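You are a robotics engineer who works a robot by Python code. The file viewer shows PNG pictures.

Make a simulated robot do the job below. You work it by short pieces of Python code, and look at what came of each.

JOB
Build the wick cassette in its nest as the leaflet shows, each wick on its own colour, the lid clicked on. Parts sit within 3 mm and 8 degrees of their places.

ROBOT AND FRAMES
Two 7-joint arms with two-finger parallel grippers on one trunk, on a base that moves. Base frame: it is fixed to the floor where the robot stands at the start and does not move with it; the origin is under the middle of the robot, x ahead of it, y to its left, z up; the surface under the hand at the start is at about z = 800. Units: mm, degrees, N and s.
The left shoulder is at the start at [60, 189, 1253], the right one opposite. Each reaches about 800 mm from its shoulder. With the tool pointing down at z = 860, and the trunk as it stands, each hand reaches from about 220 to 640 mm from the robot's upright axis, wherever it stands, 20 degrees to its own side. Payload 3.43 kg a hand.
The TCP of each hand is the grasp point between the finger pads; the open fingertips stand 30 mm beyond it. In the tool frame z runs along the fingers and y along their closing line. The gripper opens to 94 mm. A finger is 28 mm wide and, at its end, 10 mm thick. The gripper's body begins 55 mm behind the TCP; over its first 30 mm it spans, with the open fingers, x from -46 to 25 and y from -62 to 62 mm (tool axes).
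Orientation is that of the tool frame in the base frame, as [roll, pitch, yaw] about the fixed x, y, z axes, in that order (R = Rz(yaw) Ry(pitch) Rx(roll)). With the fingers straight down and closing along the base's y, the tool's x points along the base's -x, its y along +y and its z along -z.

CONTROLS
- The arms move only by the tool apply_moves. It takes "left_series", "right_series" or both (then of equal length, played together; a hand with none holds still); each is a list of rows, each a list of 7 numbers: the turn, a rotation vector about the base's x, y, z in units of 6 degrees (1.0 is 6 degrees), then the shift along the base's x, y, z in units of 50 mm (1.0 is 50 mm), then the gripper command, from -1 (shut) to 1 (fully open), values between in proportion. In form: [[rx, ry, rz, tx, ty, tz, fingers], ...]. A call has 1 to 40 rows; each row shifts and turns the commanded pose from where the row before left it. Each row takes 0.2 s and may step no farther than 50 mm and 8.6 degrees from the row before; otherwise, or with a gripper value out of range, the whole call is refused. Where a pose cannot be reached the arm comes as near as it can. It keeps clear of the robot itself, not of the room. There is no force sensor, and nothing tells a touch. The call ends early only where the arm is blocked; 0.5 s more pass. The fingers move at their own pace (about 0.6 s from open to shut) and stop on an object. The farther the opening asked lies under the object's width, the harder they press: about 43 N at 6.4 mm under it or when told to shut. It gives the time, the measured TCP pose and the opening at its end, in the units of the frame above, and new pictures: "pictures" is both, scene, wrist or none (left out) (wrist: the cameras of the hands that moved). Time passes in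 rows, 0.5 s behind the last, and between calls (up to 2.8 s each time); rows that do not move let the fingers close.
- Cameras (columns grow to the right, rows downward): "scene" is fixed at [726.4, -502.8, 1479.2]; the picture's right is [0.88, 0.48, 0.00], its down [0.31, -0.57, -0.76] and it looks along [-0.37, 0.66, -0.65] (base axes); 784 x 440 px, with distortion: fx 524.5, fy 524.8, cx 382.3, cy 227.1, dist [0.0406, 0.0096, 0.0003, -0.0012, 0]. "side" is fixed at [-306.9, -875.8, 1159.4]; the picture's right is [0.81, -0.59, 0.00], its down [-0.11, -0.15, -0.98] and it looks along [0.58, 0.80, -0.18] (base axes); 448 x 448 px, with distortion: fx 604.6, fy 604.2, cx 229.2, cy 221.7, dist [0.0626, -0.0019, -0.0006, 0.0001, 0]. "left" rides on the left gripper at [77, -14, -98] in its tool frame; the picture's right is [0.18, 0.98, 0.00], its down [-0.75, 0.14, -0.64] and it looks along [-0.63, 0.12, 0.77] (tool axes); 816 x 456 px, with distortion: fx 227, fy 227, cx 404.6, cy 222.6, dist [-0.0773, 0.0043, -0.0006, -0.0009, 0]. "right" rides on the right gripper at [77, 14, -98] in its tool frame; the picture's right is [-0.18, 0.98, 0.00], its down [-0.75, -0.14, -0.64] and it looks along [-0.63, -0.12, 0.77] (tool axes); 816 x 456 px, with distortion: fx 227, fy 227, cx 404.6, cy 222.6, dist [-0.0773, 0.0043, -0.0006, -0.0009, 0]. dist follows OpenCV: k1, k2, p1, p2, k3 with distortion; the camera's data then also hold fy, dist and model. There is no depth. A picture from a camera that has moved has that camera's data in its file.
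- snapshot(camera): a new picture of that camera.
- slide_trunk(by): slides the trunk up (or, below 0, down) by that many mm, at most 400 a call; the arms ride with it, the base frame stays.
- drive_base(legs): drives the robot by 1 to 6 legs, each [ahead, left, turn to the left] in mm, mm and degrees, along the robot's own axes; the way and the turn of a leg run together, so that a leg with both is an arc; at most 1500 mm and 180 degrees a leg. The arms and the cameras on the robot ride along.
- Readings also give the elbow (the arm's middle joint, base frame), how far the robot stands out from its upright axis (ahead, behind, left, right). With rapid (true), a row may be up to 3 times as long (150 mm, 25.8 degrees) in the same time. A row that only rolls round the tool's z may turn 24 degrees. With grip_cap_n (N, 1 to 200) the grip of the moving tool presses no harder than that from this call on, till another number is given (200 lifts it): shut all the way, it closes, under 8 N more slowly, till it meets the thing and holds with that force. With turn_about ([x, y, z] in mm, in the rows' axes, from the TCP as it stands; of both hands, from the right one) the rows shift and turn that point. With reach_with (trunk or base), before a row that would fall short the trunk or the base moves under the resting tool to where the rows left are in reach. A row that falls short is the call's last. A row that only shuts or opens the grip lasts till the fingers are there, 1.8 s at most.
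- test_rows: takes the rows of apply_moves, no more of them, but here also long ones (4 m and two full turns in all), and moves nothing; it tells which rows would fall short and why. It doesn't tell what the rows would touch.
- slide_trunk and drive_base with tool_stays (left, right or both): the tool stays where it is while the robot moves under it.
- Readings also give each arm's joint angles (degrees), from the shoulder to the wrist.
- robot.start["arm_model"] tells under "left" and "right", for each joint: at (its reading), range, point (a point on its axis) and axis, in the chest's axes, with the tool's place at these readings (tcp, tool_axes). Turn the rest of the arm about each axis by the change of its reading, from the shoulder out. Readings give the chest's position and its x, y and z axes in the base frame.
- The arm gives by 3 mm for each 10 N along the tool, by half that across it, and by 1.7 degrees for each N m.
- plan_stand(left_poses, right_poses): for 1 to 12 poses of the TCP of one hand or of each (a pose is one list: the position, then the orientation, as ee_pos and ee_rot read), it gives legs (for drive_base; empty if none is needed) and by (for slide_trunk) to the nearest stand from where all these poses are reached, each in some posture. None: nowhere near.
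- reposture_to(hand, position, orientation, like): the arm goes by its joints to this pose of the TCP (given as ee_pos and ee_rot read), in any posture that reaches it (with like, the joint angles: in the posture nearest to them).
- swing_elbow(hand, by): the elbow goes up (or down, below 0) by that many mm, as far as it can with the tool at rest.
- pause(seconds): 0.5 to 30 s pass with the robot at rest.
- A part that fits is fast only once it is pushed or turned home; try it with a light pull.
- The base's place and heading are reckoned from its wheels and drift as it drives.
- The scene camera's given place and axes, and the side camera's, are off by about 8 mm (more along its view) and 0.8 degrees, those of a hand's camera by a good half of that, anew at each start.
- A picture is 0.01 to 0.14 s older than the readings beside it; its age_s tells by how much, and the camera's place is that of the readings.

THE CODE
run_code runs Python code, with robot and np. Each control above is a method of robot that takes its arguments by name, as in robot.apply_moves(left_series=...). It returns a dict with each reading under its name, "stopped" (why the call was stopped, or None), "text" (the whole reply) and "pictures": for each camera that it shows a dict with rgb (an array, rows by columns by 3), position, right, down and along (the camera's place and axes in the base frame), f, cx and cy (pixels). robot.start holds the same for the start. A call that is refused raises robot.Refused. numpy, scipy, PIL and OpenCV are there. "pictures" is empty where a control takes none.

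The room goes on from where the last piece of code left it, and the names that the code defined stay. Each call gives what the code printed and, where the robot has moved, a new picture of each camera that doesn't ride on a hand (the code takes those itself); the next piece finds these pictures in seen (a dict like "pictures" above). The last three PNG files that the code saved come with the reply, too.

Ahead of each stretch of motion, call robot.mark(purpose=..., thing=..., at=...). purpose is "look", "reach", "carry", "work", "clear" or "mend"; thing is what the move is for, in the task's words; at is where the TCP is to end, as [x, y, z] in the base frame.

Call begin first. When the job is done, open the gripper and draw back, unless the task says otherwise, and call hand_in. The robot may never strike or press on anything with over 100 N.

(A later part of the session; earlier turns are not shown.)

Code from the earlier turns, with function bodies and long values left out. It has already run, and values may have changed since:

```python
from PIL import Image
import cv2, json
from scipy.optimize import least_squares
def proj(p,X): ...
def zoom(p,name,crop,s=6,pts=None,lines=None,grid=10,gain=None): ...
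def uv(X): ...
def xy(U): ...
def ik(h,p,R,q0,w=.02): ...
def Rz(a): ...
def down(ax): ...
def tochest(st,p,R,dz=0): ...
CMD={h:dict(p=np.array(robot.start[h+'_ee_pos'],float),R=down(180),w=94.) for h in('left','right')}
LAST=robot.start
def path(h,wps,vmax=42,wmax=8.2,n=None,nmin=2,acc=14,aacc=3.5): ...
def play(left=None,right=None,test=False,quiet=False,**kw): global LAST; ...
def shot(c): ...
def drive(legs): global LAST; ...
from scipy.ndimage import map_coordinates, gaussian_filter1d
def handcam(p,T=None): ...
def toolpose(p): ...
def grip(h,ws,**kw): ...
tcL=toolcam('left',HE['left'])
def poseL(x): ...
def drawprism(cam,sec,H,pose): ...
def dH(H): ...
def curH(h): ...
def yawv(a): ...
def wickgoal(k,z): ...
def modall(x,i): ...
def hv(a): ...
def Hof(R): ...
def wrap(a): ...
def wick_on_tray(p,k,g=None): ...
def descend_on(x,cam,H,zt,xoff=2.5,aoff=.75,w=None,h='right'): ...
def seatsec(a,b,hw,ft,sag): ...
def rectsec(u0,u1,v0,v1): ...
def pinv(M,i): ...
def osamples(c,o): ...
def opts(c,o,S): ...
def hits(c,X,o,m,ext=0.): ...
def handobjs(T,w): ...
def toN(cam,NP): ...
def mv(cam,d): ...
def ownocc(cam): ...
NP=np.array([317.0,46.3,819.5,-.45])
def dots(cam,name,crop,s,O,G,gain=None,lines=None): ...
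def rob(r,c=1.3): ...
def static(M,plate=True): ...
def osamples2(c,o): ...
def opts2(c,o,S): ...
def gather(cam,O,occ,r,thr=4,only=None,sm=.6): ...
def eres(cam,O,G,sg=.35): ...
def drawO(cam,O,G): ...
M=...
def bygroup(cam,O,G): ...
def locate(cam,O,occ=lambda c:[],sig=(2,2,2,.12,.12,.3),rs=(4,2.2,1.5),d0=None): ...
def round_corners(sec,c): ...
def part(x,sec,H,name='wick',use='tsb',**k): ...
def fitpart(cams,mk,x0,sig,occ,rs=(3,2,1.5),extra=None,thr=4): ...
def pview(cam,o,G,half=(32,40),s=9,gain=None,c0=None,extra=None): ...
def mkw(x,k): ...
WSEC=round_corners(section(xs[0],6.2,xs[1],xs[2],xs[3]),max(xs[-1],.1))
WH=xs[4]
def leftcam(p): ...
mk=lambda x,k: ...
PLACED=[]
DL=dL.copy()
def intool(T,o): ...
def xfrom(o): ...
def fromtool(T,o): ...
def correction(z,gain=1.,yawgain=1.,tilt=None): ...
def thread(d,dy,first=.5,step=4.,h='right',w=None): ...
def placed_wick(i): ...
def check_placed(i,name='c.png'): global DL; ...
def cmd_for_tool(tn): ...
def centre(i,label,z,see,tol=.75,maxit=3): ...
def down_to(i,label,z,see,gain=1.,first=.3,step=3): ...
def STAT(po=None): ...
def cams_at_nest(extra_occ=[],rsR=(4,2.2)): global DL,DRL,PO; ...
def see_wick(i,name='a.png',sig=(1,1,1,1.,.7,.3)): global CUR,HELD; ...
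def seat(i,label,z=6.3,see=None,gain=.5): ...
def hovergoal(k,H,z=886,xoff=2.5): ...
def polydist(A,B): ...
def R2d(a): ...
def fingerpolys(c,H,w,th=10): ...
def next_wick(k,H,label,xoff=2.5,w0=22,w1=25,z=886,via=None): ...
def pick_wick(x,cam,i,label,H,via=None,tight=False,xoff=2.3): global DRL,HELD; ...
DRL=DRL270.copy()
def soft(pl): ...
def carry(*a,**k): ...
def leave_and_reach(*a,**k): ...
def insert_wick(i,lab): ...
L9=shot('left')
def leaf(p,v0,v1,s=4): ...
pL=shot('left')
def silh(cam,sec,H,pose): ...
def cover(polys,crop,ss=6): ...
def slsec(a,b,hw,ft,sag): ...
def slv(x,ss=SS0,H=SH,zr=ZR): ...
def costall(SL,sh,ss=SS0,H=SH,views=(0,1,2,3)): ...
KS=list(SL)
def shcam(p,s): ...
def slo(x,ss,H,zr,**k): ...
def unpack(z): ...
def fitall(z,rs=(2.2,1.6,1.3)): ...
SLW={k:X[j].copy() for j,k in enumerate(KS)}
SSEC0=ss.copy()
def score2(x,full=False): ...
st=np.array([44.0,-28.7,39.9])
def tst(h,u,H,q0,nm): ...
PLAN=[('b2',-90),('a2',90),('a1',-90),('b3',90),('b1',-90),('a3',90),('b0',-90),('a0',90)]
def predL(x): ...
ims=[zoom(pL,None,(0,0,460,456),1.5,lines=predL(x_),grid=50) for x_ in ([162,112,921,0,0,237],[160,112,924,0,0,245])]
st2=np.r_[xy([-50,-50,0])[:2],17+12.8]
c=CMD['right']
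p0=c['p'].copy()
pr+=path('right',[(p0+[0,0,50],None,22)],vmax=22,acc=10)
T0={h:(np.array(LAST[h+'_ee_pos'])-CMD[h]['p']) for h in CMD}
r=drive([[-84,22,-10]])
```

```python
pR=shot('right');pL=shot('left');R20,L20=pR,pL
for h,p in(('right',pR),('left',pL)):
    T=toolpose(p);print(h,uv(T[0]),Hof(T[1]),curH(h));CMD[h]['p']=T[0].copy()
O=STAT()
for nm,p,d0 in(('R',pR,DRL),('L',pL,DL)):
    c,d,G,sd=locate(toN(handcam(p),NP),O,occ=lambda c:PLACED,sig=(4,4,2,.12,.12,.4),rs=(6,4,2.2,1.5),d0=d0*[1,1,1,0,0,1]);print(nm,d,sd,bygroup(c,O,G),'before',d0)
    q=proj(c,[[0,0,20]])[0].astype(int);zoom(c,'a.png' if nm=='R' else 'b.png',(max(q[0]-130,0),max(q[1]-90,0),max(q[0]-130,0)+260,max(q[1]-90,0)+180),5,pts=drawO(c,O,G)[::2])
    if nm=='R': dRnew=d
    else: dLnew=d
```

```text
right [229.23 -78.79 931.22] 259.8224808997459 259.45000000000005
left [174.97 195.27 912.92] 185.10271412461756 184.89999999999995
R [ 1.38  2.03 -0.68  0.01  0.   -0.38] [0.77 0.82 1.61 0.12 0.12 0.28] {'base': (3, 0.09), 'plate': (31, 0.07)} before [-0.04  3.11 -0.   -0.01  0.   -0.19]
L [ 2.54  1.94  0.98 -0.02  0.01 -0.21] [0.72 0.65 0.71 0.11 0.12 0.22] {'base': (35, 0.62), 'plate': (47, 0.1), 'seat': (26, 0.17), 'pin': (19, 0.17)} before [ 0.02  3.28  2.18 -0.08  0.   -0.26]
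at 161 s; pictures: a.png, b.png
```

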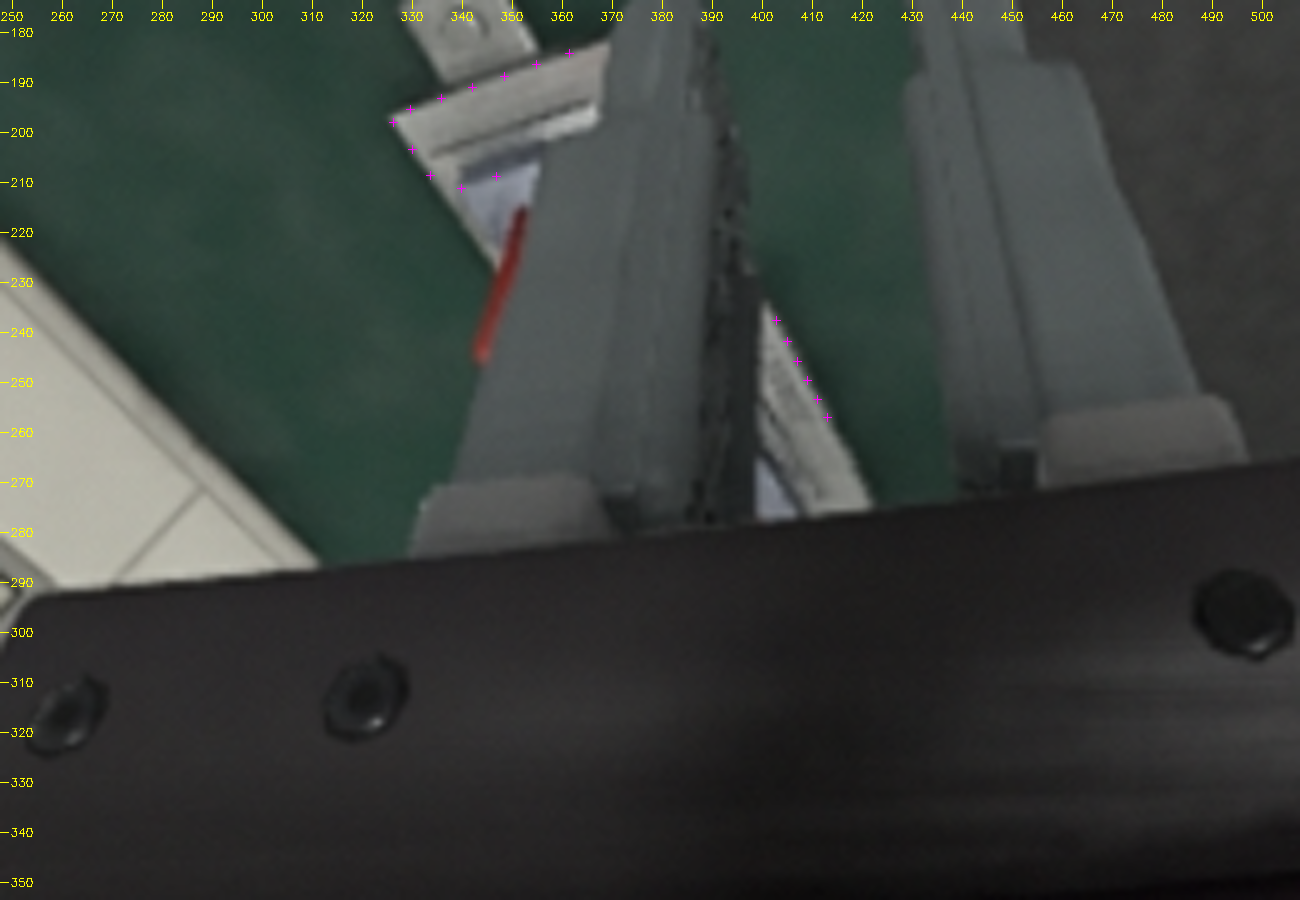

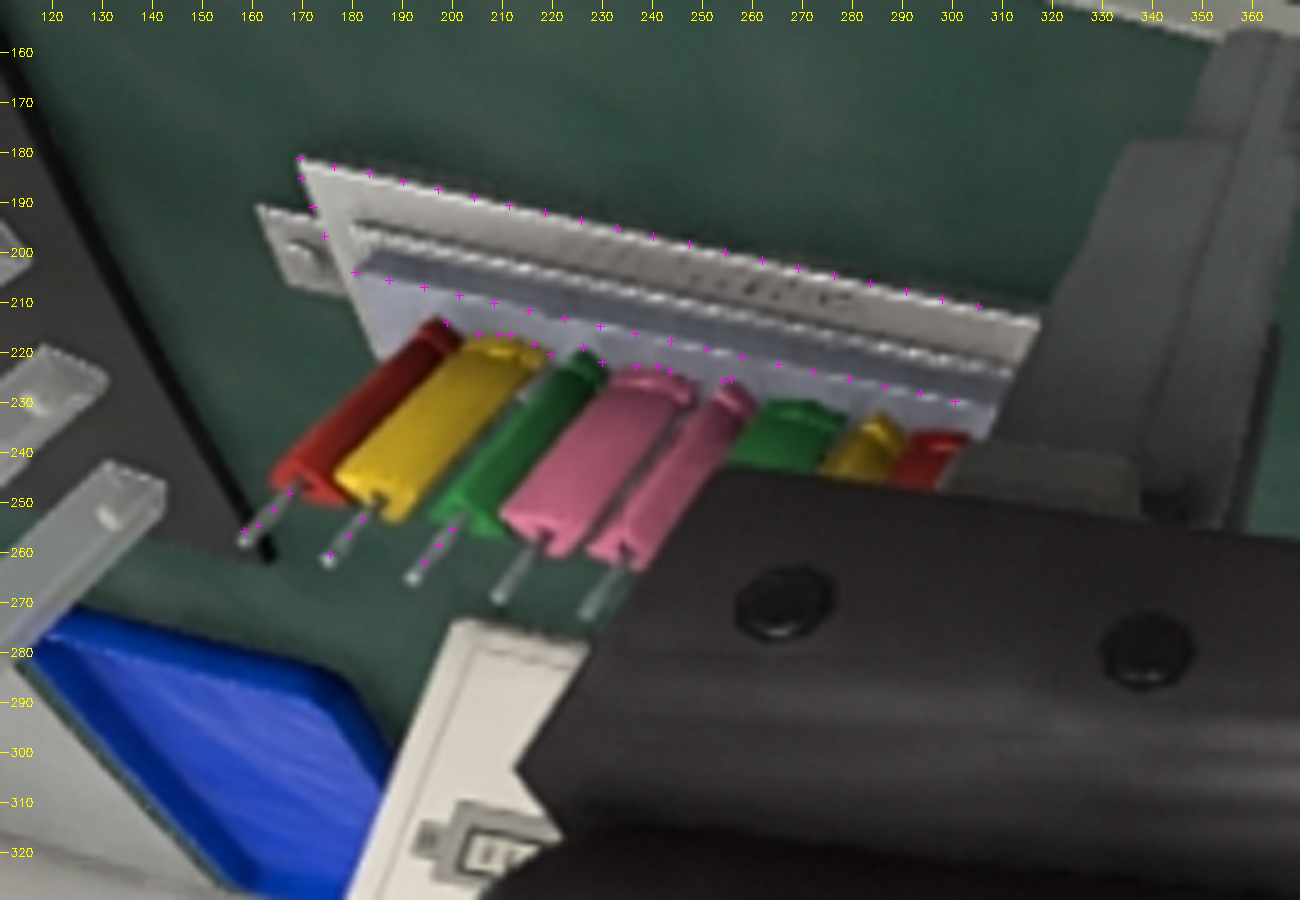

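```python
OFFS=np.array([-4.1,-5.3]);ZS=873.;XO=3.8;AO=.87
def slgoal(x,H,z): return np.r_[x[:2],z]+AO*hv(x[2])+XO*hv(H)
k='b2';xs=SLW[k]+np.r_[OFFS,0];H=xs[2]+270;g=slgoal(xs,H,914);print(g,H)
dy=H-curH('right')
pr=soft(path('right',[(xy([330,-170,930]),yawv(dy*.75),28),(xy(g),yawv(dy*.25),30)],vmax=36,acc=11))
pl=soft(path('left',[(xy([162,112,921]),yawv(237-curH('left')),None)],n=len(pr)-2))
t=play(left=pl,right=pr,test=True)
if t.count('every row')>=1 and 'short' not in t:
    robot.mark(purpose='reach',thing='first sleeve',at=pr[-1][0].tolist());play(left=pl,right=pr)
    pR=shot('right');pL=shot('left');R21,L21=pR,pL
    cam=handcam(pR);Os=[slo(SLW[k]+np.r_[OFFS,0],SSEC0,66.4,806.5) for k in KS]
    zoom(cam,'a.png',(250,0,600,290),3.5,lines=sum([drawprism(cam,o['sec'],o['H'],o['pose'])[:2] for o in Os],[]),grid=50)
    LN0=toN(handcam(pL),NP);O=STAT()
    cL,DL,G,sd=locate(LN0,O,occ=lambda c:PLACED,sig=(4,4,2,.12,.12,.4),rs=(6,4,2.2,1.5),d0=dLnew*[1,1,1,0,0,1]);print(DL,sd,bygroup(cL,O,G))
    zoom(cL,'b.png',(60,10,340,260),4.5,pts=drawO(cL,O,G)[::2])
```

```text
[ 378.85 -210.12  914.  ] 289.8341839033717
11 rows: every row is in reach
t 164.1 stopped None
  left uv [162.1 112.2 921.3] -cmd [0.1 0.2 0.3] rot-cmd [-0.28  0.1  -0.1 ] w 46.0 q [-27.3, 23.1, 56.0, 110.5, -1.4, -9.5, 68.2]
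  right uv [ 378.3 -211.1  914.6] -cmd [-0.5 -0.9  0.6] rot-cmd [-0.05  0.08  0.37] w 29.5 q [17.5, 49.1, 18.1, 113.0, -3.8, -0.2, -106.6]
[ 1.63  2.77  0.98 -0.02  0.03 -0.21] [0.2  0.07 0.22 0.06 0.11 0.13] {'base': (52, 0.71), 'plate': (81, 0.1), 'seat': (54, 0.13), 'pin': (27, 0.12)}
at 164 s; pictures: scene, side, a.png, b.png
```

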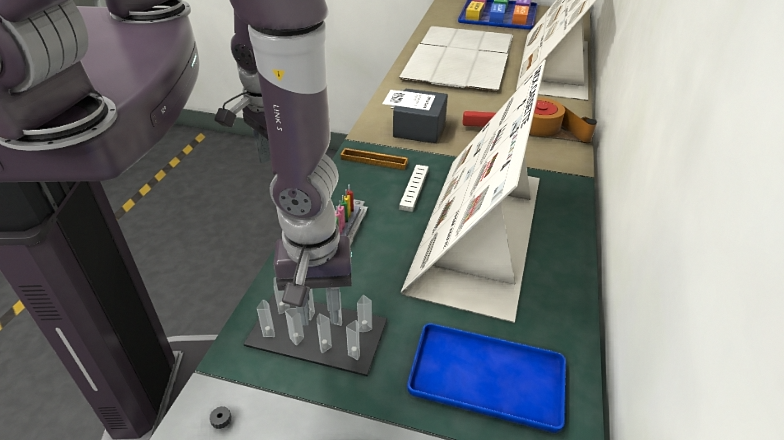

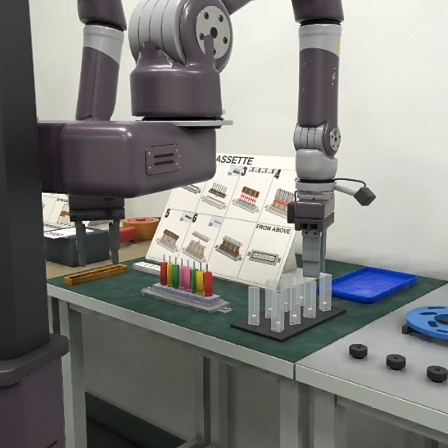

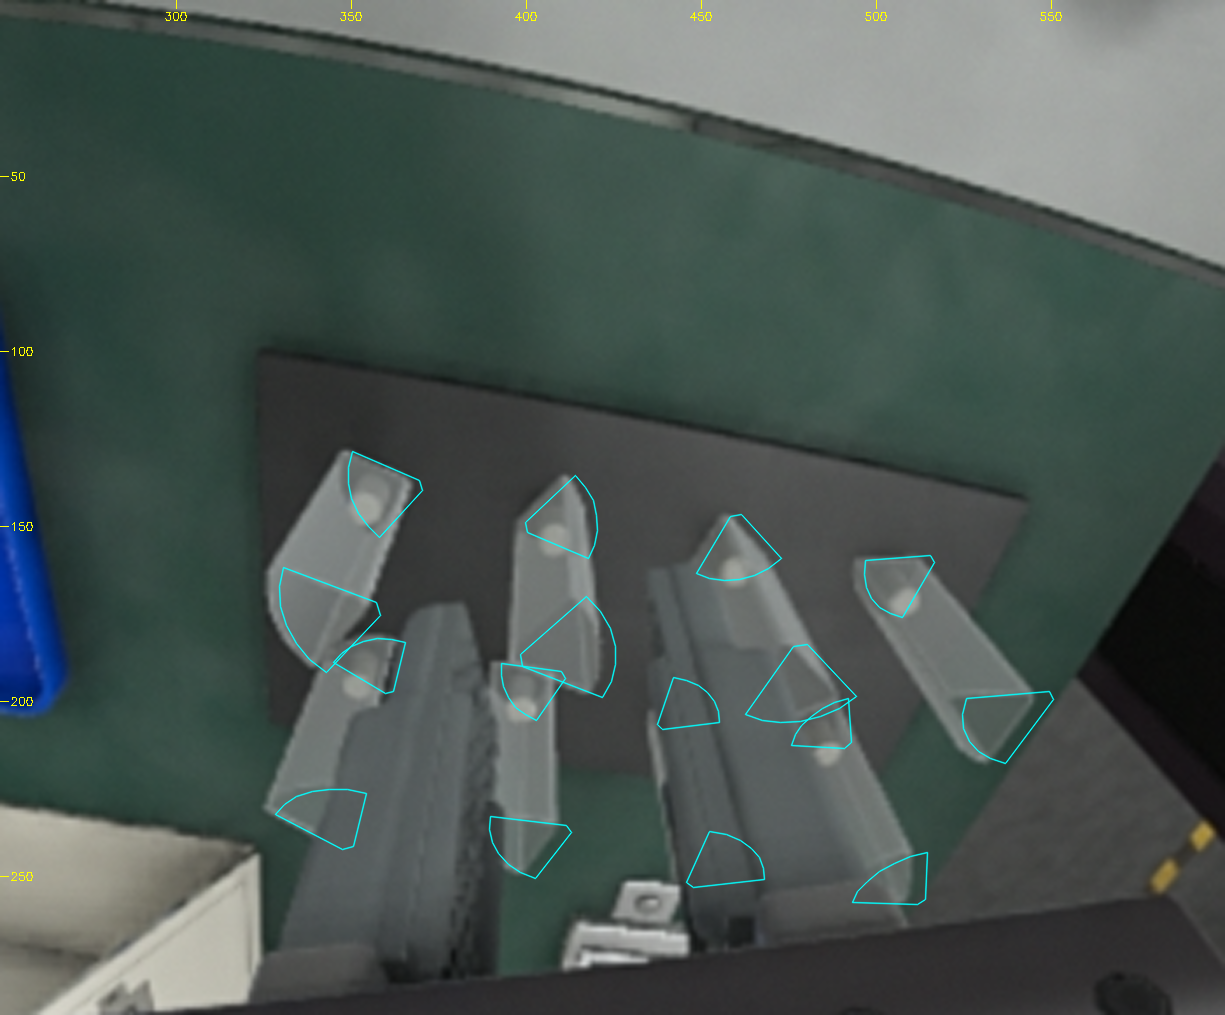

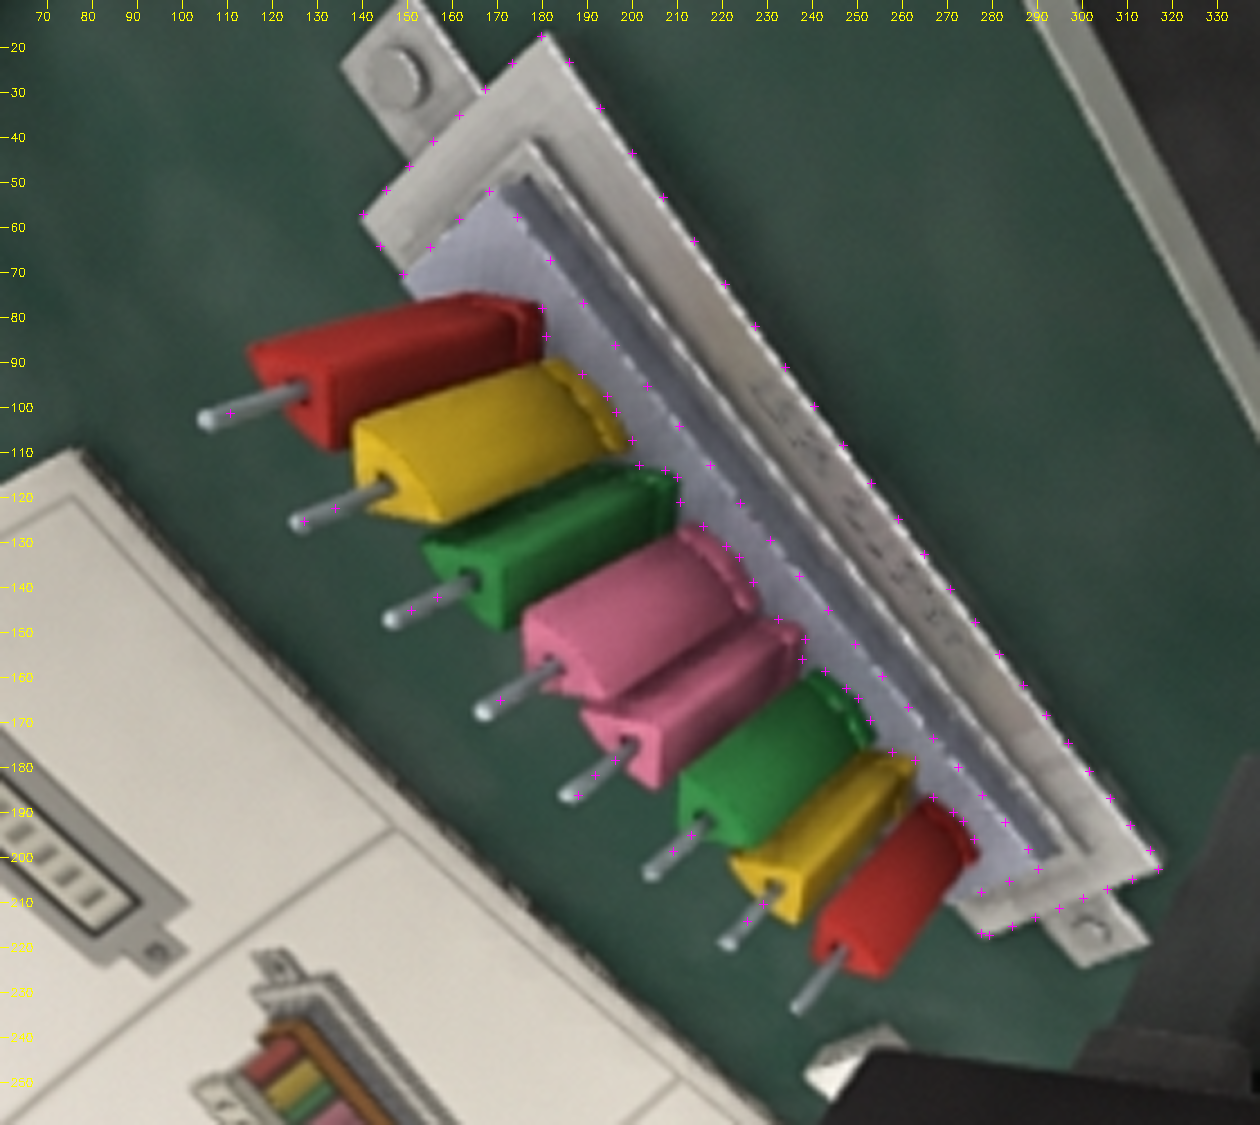

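```python
DL0=DL.copy()
def hobj(cam): return handobjs(cam['T'],cam['w'])
def coarse(cam,mk,occ,R=5,st=.5):
    g=cv2.GaussianBlur(cam['rgb'].astype(np.float32).mean(2),(0,0),.8);gx=cv2.Sobel(g,cv2.CV_32F,1,0)/8;gy=cv2.Sobel(g,cv2.CV_32F,0,1)/8
    O=mk(np.zeros(2));G=gather(cam,O,occ,1.,thr=-1);c=cam['position']
    X=np.vstack([opts2(c,O[j],S)[0] for j,S,e,n in G]);n=np.vstack([g_[3] for g_ in G]);best=[]
    for a in np.arange(-R,R+.1,st):
        for b in np.arange(-R,R+.1,st):
            q=proj(cam,X+xy([a,b,0]));s=np.abs(map_coordinates(gx,q.T[::-1],order=1)*n[:,0]+map_coordinates(gy,q.T[::-1],order=1)*n[:,1]);best.append((np.minimum(s,20).mean(),a,b))
    return np.array(max(best)[1:])
cam=handcam(R21);occ=hobj(cam)
d=coarse(cam,lambda d:[slo(SLW[k]+np.r_[OFFS+d,0],SSEC0,66.4,806.5) for k in KS],occ);print(d)
def unp(z): return z[:5],z[5],z[6],z[7:31].reshape(8,3),z[31:34]
z0=np.r_[SSEC0,66.4,806.5,np.zeros(24),OFFS+d,0];z=z0.copy();sg=np.r_[.5,.5,.5,.3,.4,1.5,1.5,np.tile([.35,.35,2],8),3,3,.4]
def mkO(z):
    ss,H,zr,D,g=unp(z);c0=np.array([357,-175.5]);Q=Rz(g[2])[:2,:2]
    return [slo(np.r_[Q@(SLW[k][:2]-c0)+c0+g[:2],SLW[k][2]+g[2]]+D[j],ss,H,zr) for j,k in enumerate(KS)]
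for r in(2.5,1.8,1.5):
    G=gather(cam,mkO(z),occ,r,thr=5);S=least_squares(lambda z:np.r_[rob(eres(cam,mkO(z),G))*.7,(z-z0)/sg],z,max_nfev=12);z=S.x
ss,H_,zr,D,g=unp(z);print(ss,H_,zr,g,'\n',D,S.cost,sum(len(g_[1]) for g_ in G));Os=mkO(z)
zoom(cam,'a.png',(315,115,555,270),5.5,pts=drawO(cam,Os,G)[::2],gain=(0,1.5));zoom(cam,'b.png',(370,125,480,215),11,gain=(0,1.5),lines=drawprism(cam,Os[6]['sec'],Os[6]['H'],Os[6]['pose'])[:2])
# wicks in the left view
O=STAT();WX=[]
for i in range(8):
    mk=lambda x,k:part(x,WSEC,WH,use='ts',on=i);x0=[.2*(1-2*(i%2)),pinv(M,i),6.6,(i%2)*180,0,0]
    xw,sd,GS=fitpart([cL],mk,x0,[.3,.3,.3,8,.3,.3],[[o for o in O[2:] if not o['n'].startswith('shank')]+[o for o in PLACED if o['n']!='placed%d'%i]],rs=(2,1.5,1.5));WX.append(xw)
    print(i,(xw-x0).round(2),sd.round(2))
```

```text
[3.  0.5]
[ 9.91  8.33 11.38  1.14  3.99] 67.17123314321428 804.9232055832653 [-1.15 -4.67 -0.41] 
 [[ 0.03 -0.03  0.13]
 [ 0.05 -0.01 -0.03]
 [ 0.02 -0.   -0.55]
 [ 0.07 -0.12 -1.58]
 [ 0.01 -0.09 -1.91]
 [ 0.02  0.1  -1.94]
 [-0.07  0.16  0.49]
 [-0.13 -0.01 -0.45]] 32.2371676306307 442
0 [ 0.19 -0.48 -0.06 -5.57 -0.02  0.05] [0.25 0.14 0.23 0.93 0.23 0.27]
1 [ 0.1  -0.33 -0.   -1.55  0.24  0.1 ] [0.25 0.23 0.22 2.31 0.27 0.28]
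2 [ 0.06 -0.4  -0.15 -1.61  0.04  0.04] [0.25 0.13 0.23 1.49 0.22 0.27]
3 [ 0.11 -0.32  0.08 -1.47  0.23  0.1 ] [0.25 0.22 0.22 2.1  0.26 0.28]
4 [ 0.04  0.1  -0.15  7.76 -0.06 -0.02] [0.25 0.13 0.22 1.68 0.22 0.27]
5 [ 0.08 -0.15  0.06 -0.76  0.13  0.12] [0.25 0.22 0.22 2.17 0.26 0.28]
6 [-0.08 -0.39 -0.05  1.78  0.03  0.01] [0.24 0.12 0.22 1.11 0.21 0.27]
7 [ 0.3  -0.08  0.36 -1.43  0.24  0.2 ] [0.24 0.17 0.21 1.23 0.23 0.27]
at 164 s; pictures: a.png, b.png
```

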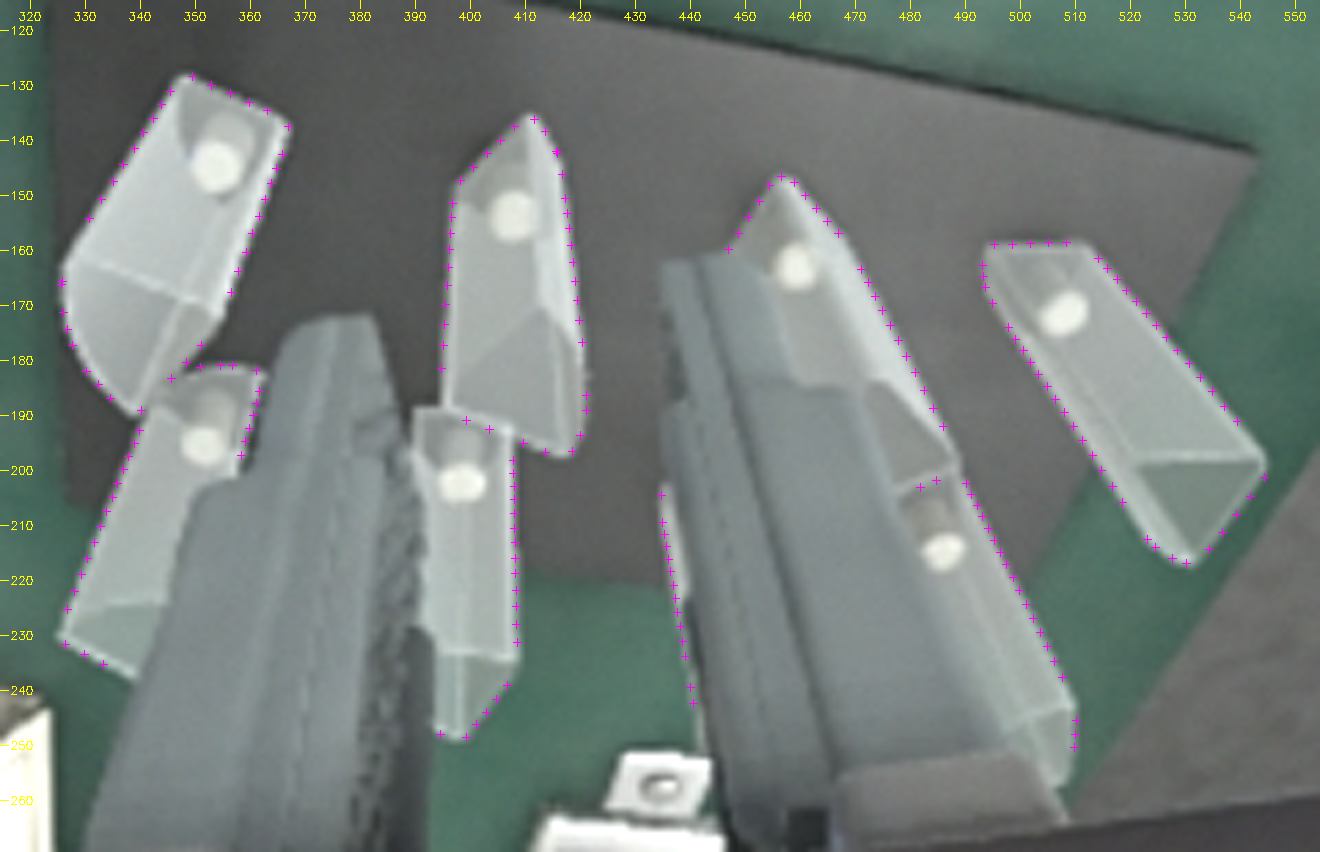

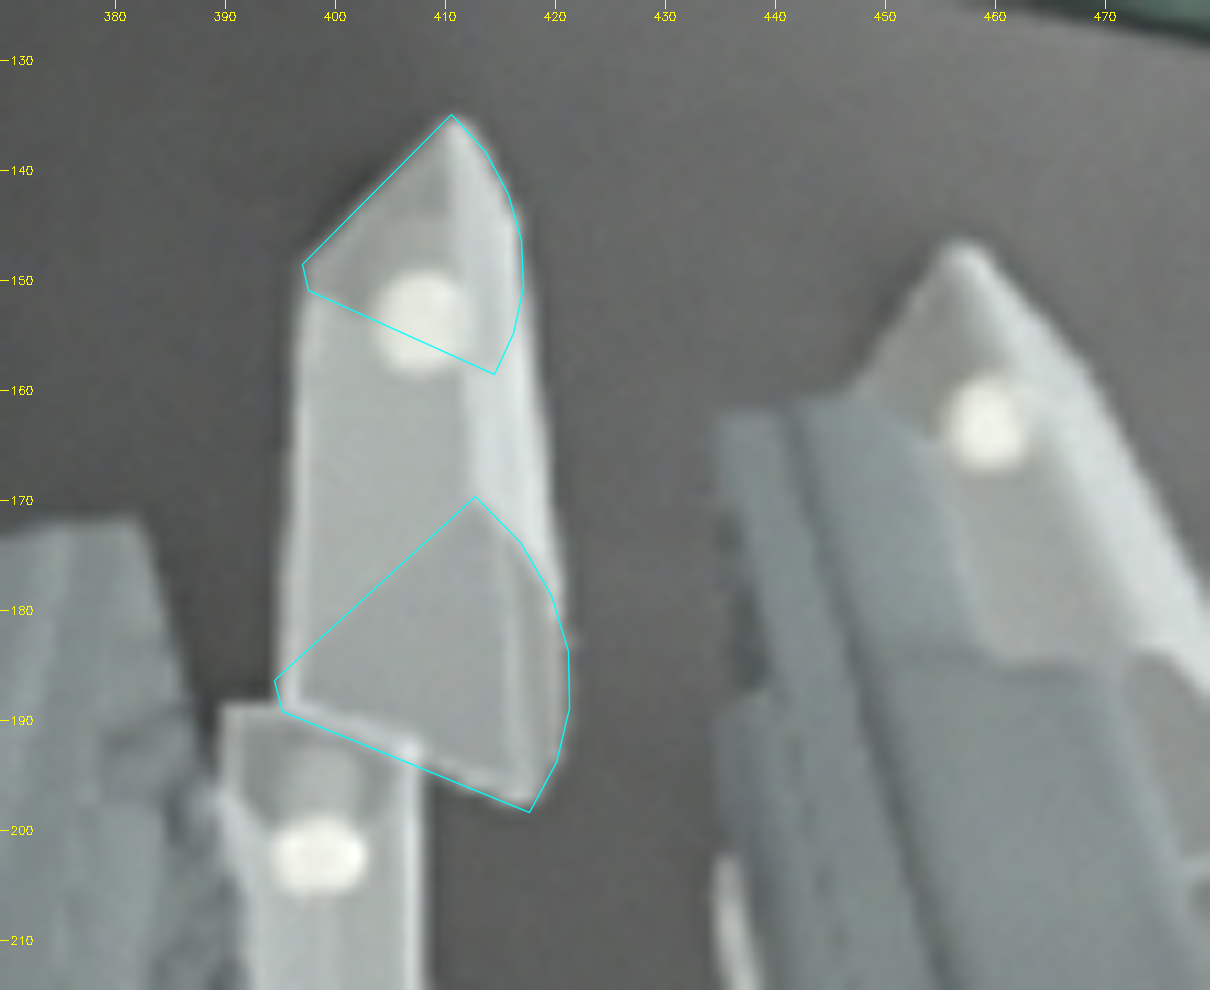

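```python
SSEC=ss.copy();SLH=67.;ZR=805.;SSc=slsec(*SSEC)
c0=np.array([357,-175.5]);Q=Rz(g[2])[:2,:2]
SLC={k:np.r_[Q@(SLW[k][:2]-c0)+c0+g[:2],SLW[k][2]+g[2]]+D[j] for j,k in enumerate(KS)}
O=STAT();cams=[cL]
for p,d0 in((L20,dLnew),(L9,np.array([-.2,3.44,2.47,-.08,0,-.29]))):
    c,d,G,sd=locate(toN(handcam(p),NP),O,occ=lambda c:PLACED,sig=(3,3,2,.12,.12,.3),rs=(4,2.2,1.5),d0=d0);print(d,bygroup(c,O,G));cams.append(c)
WX=[];ims=[]
for i in range(8):
    mk=lambda x,k:part(x,WSEC,WH,use='ts',on=i);x0=[.2*(1-2*(i%2)),pinv(M,i),6.6,(i%2)*180,0,0]
    cs=cams if i<7 else cams[:2]
    oc=[o for o in O[2:] if not o['n'].startswith('shank')]+[o for o in PLACED if o['n']!='placed%d'%i]
    xw,sd,GS=fitpart(cs,mk,x0,[.4,.4,.3,8,.3,.3],[oc+ownocc(c) for c in cs],rs=(2,1.5,1.5));WX.append(xw)
    print(i,(xw-x0).round(2),sd.round(2))
Ow=[part(x,WSEC,WH) for x in WX]
zoom(cL,'a.png',(95,60,235,180),9,lines=sum([drawprism(cL,o['sec'],o['H'],o['pose'])[:1] for o in Ow],[]),gain=(0,1.3));
zoom(cL,'b.png',(175,135,295,245),10,lines=sum([drawprism(cL,o['sec'],o['H'],o['pose'])[:1] for o in Ow],[]),gain=(0,1.3));
```

```text
[ 2.93  1.58  0.55 -0.05  0.02 -0.22] {'base': (35, 0.65), 'plate': (47, 0.1), 'seat': (26, 0.14), 'pin': (18, 0.17)}
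[ 0.7   2.56  2.21 -0.11 -0.   -0.3 ] {'base': (54, 0.58), 'plate': (73, 0.1), 'seat': (43, 0.14), 'pin': (39, 0.11)}
0 [ 0.03 -0.37  0.12 -2.29 -0.01  0.08] [0.14 0.11 0.16 0.63 0.2  0.25]
1 [ 0.   -0.56  0.14  0.13  0.18  0.11] [0.22 0.2  0.18 1.03 0.25 0.26]
2 [ 0.01 -0.42  0.03 -2.03  0.14 -0.08] [0.18 0.1  0.17 1.09 0.2  0.25]
3 [-0.09 -0.56  0.18 -0.18  0.09  0.17] [0.21 0.21 0.17 1.06 0.26 0.26]
4 [-0.03 -0.16 -0.    1.43 -0.04  0.02] [0.2  0.12 0.15 1.09 0.21 0.24]
5 [ 0.23 -0.05 -0.03 -2.19  0.22 -0.06] [0.21 0.21 0.16 0.74 0.25 0.25]
6 [-0.23 -0.48  0.08 -0.17 -0.01 -0.05] [0.19 0.12 0.14 0.81 0.2  0.24]
7 [ 0.68 -0.01  0.16 -2.9   0.28  0.1 ] [0.24 0.16 0.19 0.73 0.23 0.26]
at 164 s; pictures: a.png, b.png
```

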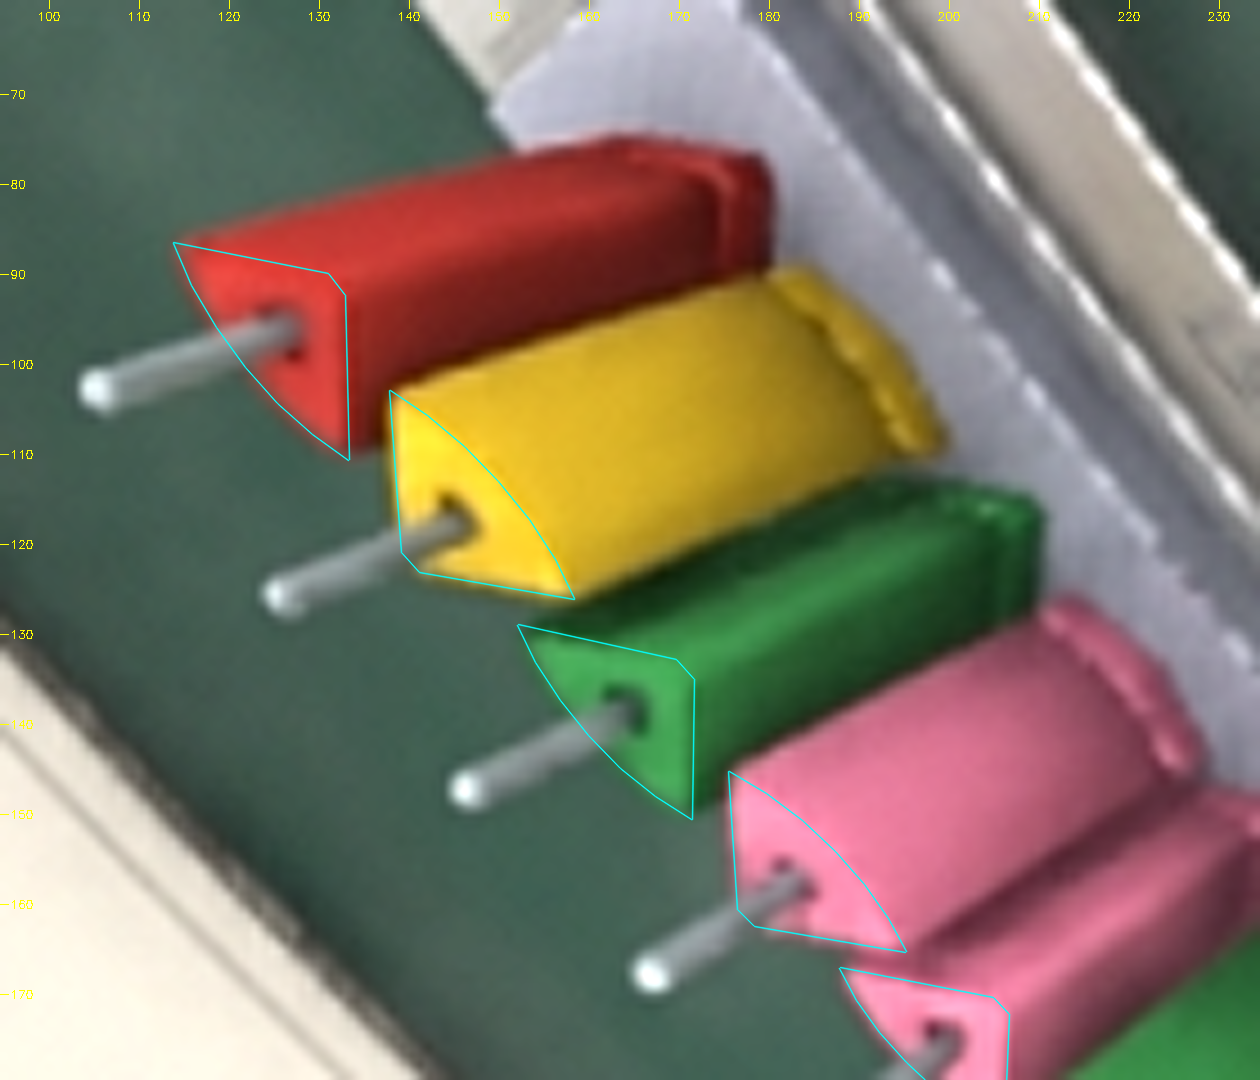

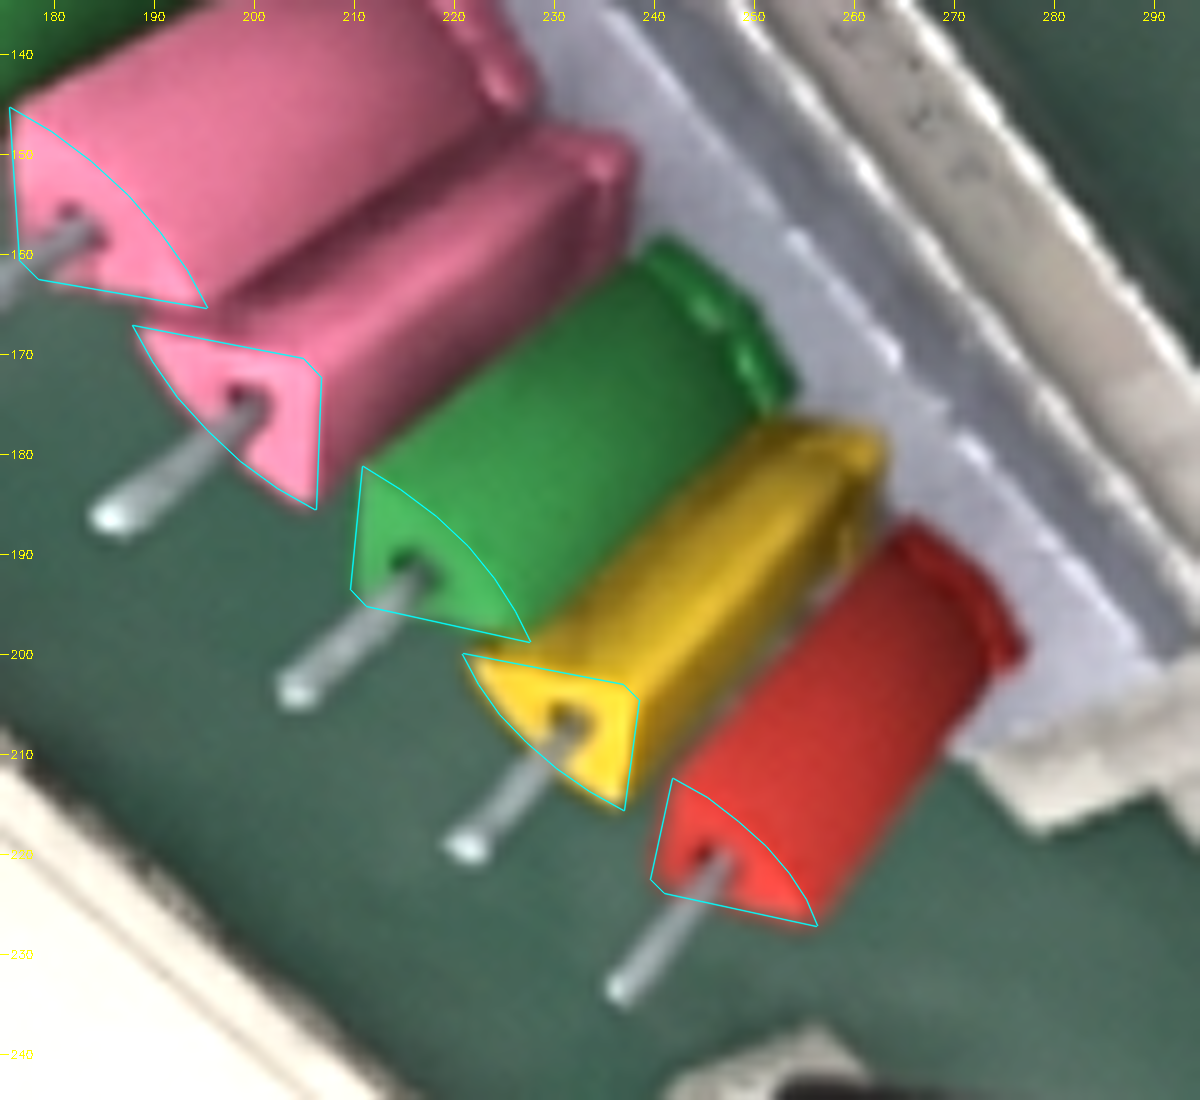

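```python
WX=np.array(WX);AO=.8;ZG=ZR+SLH+12
k='b2';xs=SLC[k];H=xs[2]+270;lab='first sleeve'
pr=descend_on(xs,cam,H,ZG,xoff=XO,aoff=AO,w=27)
robot.mark(purpose='reach',thing=lab,at=pr[-1][0].tolist());play(right=pr)
pa=shot('right')
r=grip('right',[0],grip_cap_n=12,quiet=True);print('width',r['right_gripper_width'])
pb=shot('right');R22=pb
def sleeve_in_hand(p,xs,name='a.png',others=[]):
    cam=handcam(p);T=cam['T'];occ=handobjs(T,p['w'])
    def mk(x,k=0):
        o=part(np.r_[xy(x[:3]),x[3]+12.8,(Rz(12.8)@[x[4],x[5],0])[:2]],SSc,SLH,'sleeve','obs',held=True);return o
    x0=np.r_[xs[:2],ZR,xs[2],0,0]
    x,sd,GS=fitpart([cam],mk,x0,[1,1,.5,3,.7,.7],[occ+others],rs=(2.5,1.8,1.5),thr=5);o=mk(x);hd=intool(T,o)
    b=hd['pose'][0]-hd['pose'][1][:,2]*SLH;Rt=hd['pose'][1]
    print('sleeve',(x-x0).round(2),'sd',sd.round(2),'n',sum(len(g[1]) for g in GS[0]),'\n in tool: top',hd['pose'][0].round(2),'bottom',b.round(2),'yaw',round(np.degrees(np.arctan2(Rt[1,0],Rt[0,0])),2),'tool-cmd',(uv(T[0])-uv(CMD['right']['p'])).round(2))
    zoom(cam,name,(370,135,460,235),9,gain=(0,1.5),pts=drawO(cam,[o],GS[0]),lines=drawprism(cam,SSc,SLH,o['pose'])[:2]);return hd
HELD=sleeve_in_hand(pb,xs);zoom(pa,'b.png',(370,135,460,235),9,gain=(0,1.5));
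```

```text
delta [  2.96   1.33 -30.27] yaw -0.25
t 165.5 stopped None
  left uv [162.2 112.2 921.2] -cmd [0.2 0.2 0.2] rot-cmd [-0.28  0.1  -0.1 ] w 46.0 q [-27.3, 23.1, 56.0, 110.5, -1.4, -9.5, 68.2]
  right uv [ 381.8 -211.2  883. ] -cmd [-0.  -2.4 -0.7] rot-cmd [-0.02  0.22  0.61] w 26.6 q [17.3, 54.3, 19.4, 108.1, -3.3, -1.6, -106.9]
width 17.8
sleeve [ 0.59 -1.81 -0.31 -0.28 -0.11  0.21] sd [0.1  0.22 0.44 1.04 0.26 0.21] n 57 
 in tool: top [-2.95  0.64 12.23] bottom [-2.72  0.93 79.23] yaw -89.54 tool-cmd [ 0.09 -1.69  0.18]
at 167 s; pictures: scene, side, a.png, b.png
```

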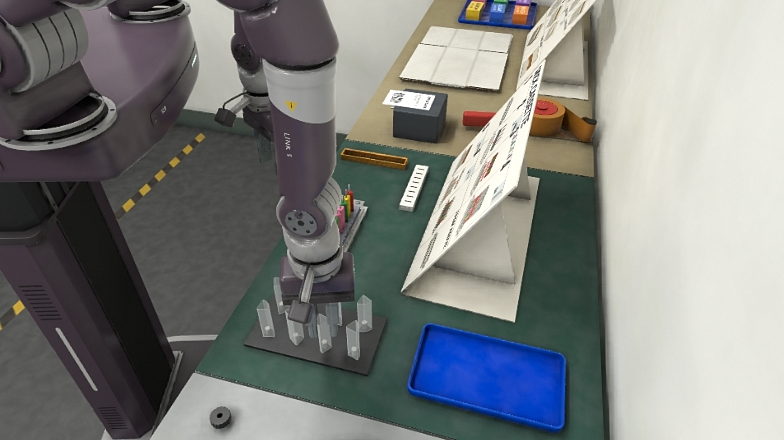

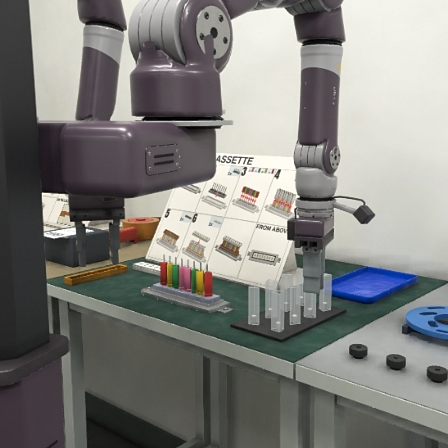

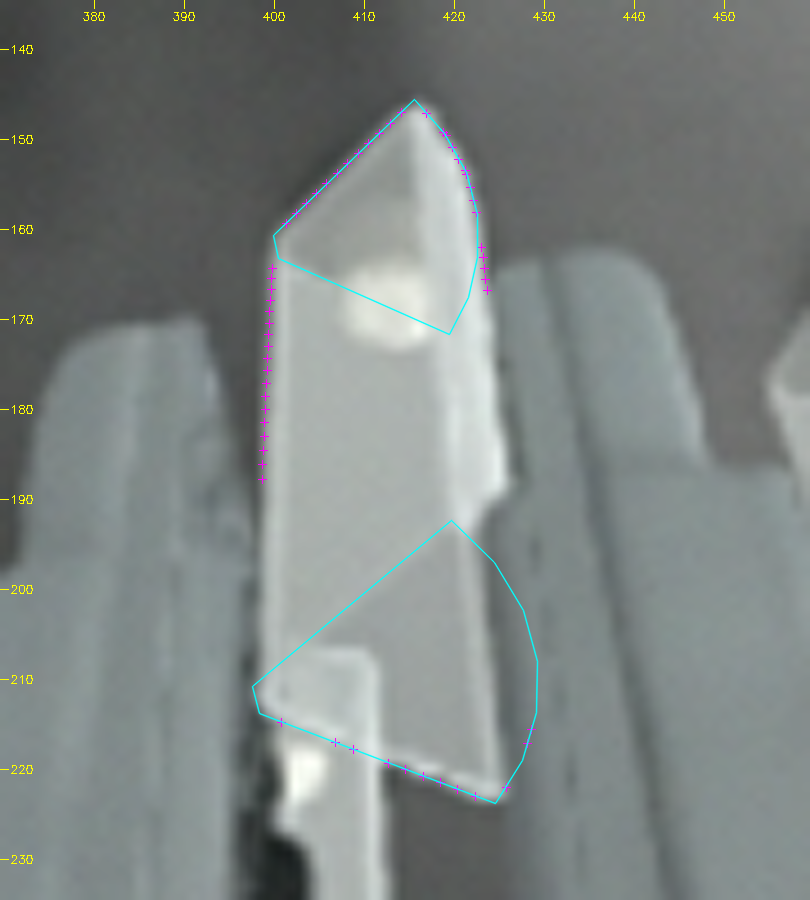

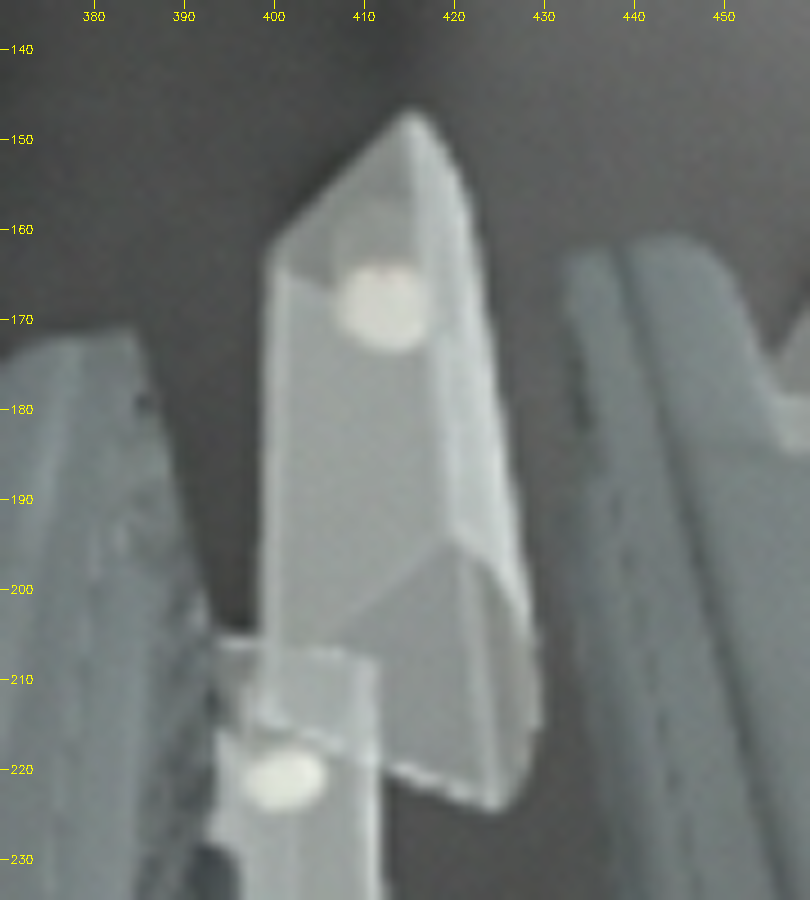

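```python
TC=np.array([1.1,1.2,-.5]);SLEEVED=[];DRL=np.array([1.4,2.,-.5,0,0,-.3]);HN=269.55
def sl_target(i):  # where the sleeve's axis should be (model frame) and its yaw
    s=1-2*(i%2);w=WX[i];return np.array([(w[0]+.2*s)/2*0+w[0],w[1]]),(i%2)*180+wrap(w[3]-(i%2)*180)*.5
def tool_for(i,zb,dv=0):
    t,yw=sl_target(i);hb=HELD['pose'][0]-HELD['pose'][1][:,2]*SLH;Rt=HELD['pose'][1]
    R0=down(270);y0=np.degrees(np.arctan2(*(R0@Rt)[[1,0],0]));dy=wrap(yw-y0);R=down(270+dy)
    return np.r_[t+[0,dv],zb]-R@hb,dy
def carry_sleeve(i,lab,zb=51,dv=0.):
    tn,dy=tool_for(i,zb,dv);goal=NP[:3]+tn-TC+[.00785*tn[1],0,0];c=uv(CMD['right']['p']);H=HN+dy;dH_=H-curH('right');dH_=wrap(dH_)
    top=NP[2]+tn[2]-zb+(75 if i==0 else 78);a=c+[0,0,50];e=np.r_[goal[:2],top-4];L=np.linalg.norm(e[:2]-c[:2]);dr=(e-c)*[1,1,0]/L
    wps=[(xy(a),None,None),(xy(np.r_[(c+dr*14)[:2],c[2]+82]),yawv(dH_*.08),None),(xy(np.r_[(c+dr*L*.5)[:2],top+6]),yawv(dH_*.5),None),(xy(np.r_[(e-dr*14)[:2],top+2]),yawv(dH_*.4),None),(xy(e-[0,0,4]),yawv(dH_*.02),None),(xy(goal),None,None)]
    pr=soft(path('right',wps,vmax=40,acc=8))
    P=np.array([uv(p[0]) for p in pr]);print('last rows (du,dv,bottom z_N)',np.round(np.c_[P[-7:,:2]-goal[:2],P[-7:,2]-goal[2]+zb],1).tolist())
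    return pr
pr=carry_sleeve(0,lab);print(np.round([uv(p[0]) for p in pr]).tolist());t=play(right=pr,test=True)
```

```text
last rows (du,dv,bottom z_N) [[10.1, -48.6, 78.6], [4.2, -20.1, 77.0], [0.3, -1.3, 69.6], [0.0, 0.0, 56.5], [0.0, 0.0, 51.8], [0.0, 0.0, 51.1], [0.0, 0.0, 51.0]]
[[382.0, -209.0, 889.0], [382.0, -209.0, 903.0], [382.0, -209.0, 924.0], [381.0, -204.0, 952.0], [375.0, -176.0, 971.0], [367.0, -138.0, 976.0], [359.0, -99.0, 979.0], [351.0, -60.0, 980.0], [343.0, -22.0, 980.0], [335.0, 17.0, 979.0], [328.0, 53.0, 978.0], [322.0, 82.0, 976.0], [318.0, 100.0, 969.0], [317.0, 102.0, 956.0], [317.0, 102.0, 951.0], [317.0, 102.0, 950.0], [317.0, 102.0, 950.0]]
17 rows: every row is in reach
at 167 s; pictures: scene, side
```

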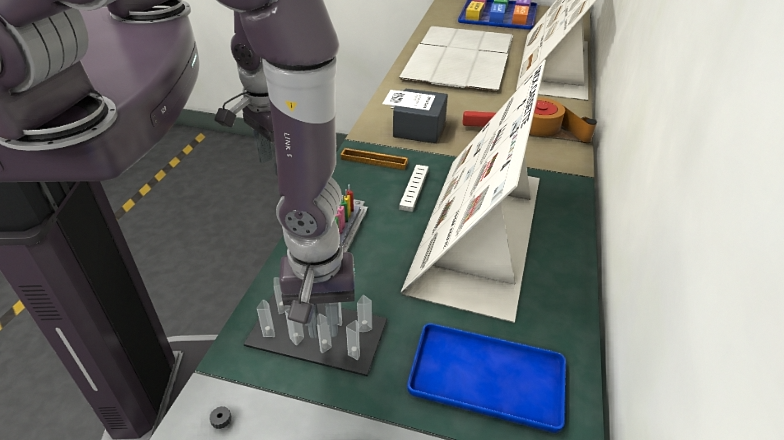

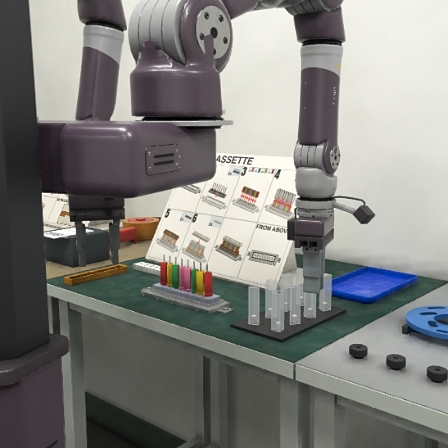

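```python
def carry_sleeve(i,lab,zb=51,dv=0.):
    tn,dy=tool_for(i,zb,dv);goal=NP[:3]+tn-TC+[.00785*tn[1],0,0];c=uv(CMD['right']['p']);H=HN+dy;dH_=wrap(H-curH('right'))
    z0=goal[2]-zb;ze=70 if i==0 else 74;a=c+[0,0,50];e=np.r_[goal[:2],z0+ze];L=np.linalg.norm(e[:2]-c[:2]);dr=(e-c)*[1,1,0]/L
    wps=[(xy(a),None,None),(xy(np.r_[(c+dr*14)[:2],c[2]+82]),yawv(dH_*.08),None),(xy(np.r_[(c+dr*L*.5)[:2],z0+ze+12]),yawv(dH_*.52),None),(xy(np.r_[(e-dr*20)[:2],z0+ze+6]),yawv(dH_*.37),None),(xy(e),yawv(dH_*.03),None)]
    pr=path('right',wps,vmax=42,acc=10);R=pr[-1][1]
    pr+=[(xy(np.r_[goal[:2],z0+ze+(zb-ze)*f]),R,0) for f in(.15,.42,.72,.93,1)]
    t=play(right=pr,test=True)
    if 'every row' not in t: return False
    robot.mark(purpose='carry',thing=lab,at=pr[-1][0].tolist());play(right=pr);return True
ok=carry_sleeve(0,lab)
pR=shot('right');pL=shot('left');R23,L23=pR,pL
zoom(pR,'a.png',(340,20,480,240),5,gain=(0,1.3));zoom(pL,'b.png',(150,150,310,290),8,gain=(0,1.2));
```

```text
19 rows: every row is in reach
t 171.3 stopped None
  left uv [162.5 112.6 920.8] -cmd [ 0.5  0.6 -0.2] rot-cmd [-0.28  0.1  -0.1 ] w 46.0 q [-27.3, 23.1, 56.0, 110.4, -1.4, -9.5, 68.2]
  right uv [316.6 100.4 950.9] -cmd [-0.9 -1.3  0.7] rot-cmd [-0.1  -0.02  0.63] w 17.8 q [-33.7, 51.9, 9.0, 100.4, -0.3, 18.8, -38.3]
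at 171 s; pictures: scene, side, a.png, b.png
```

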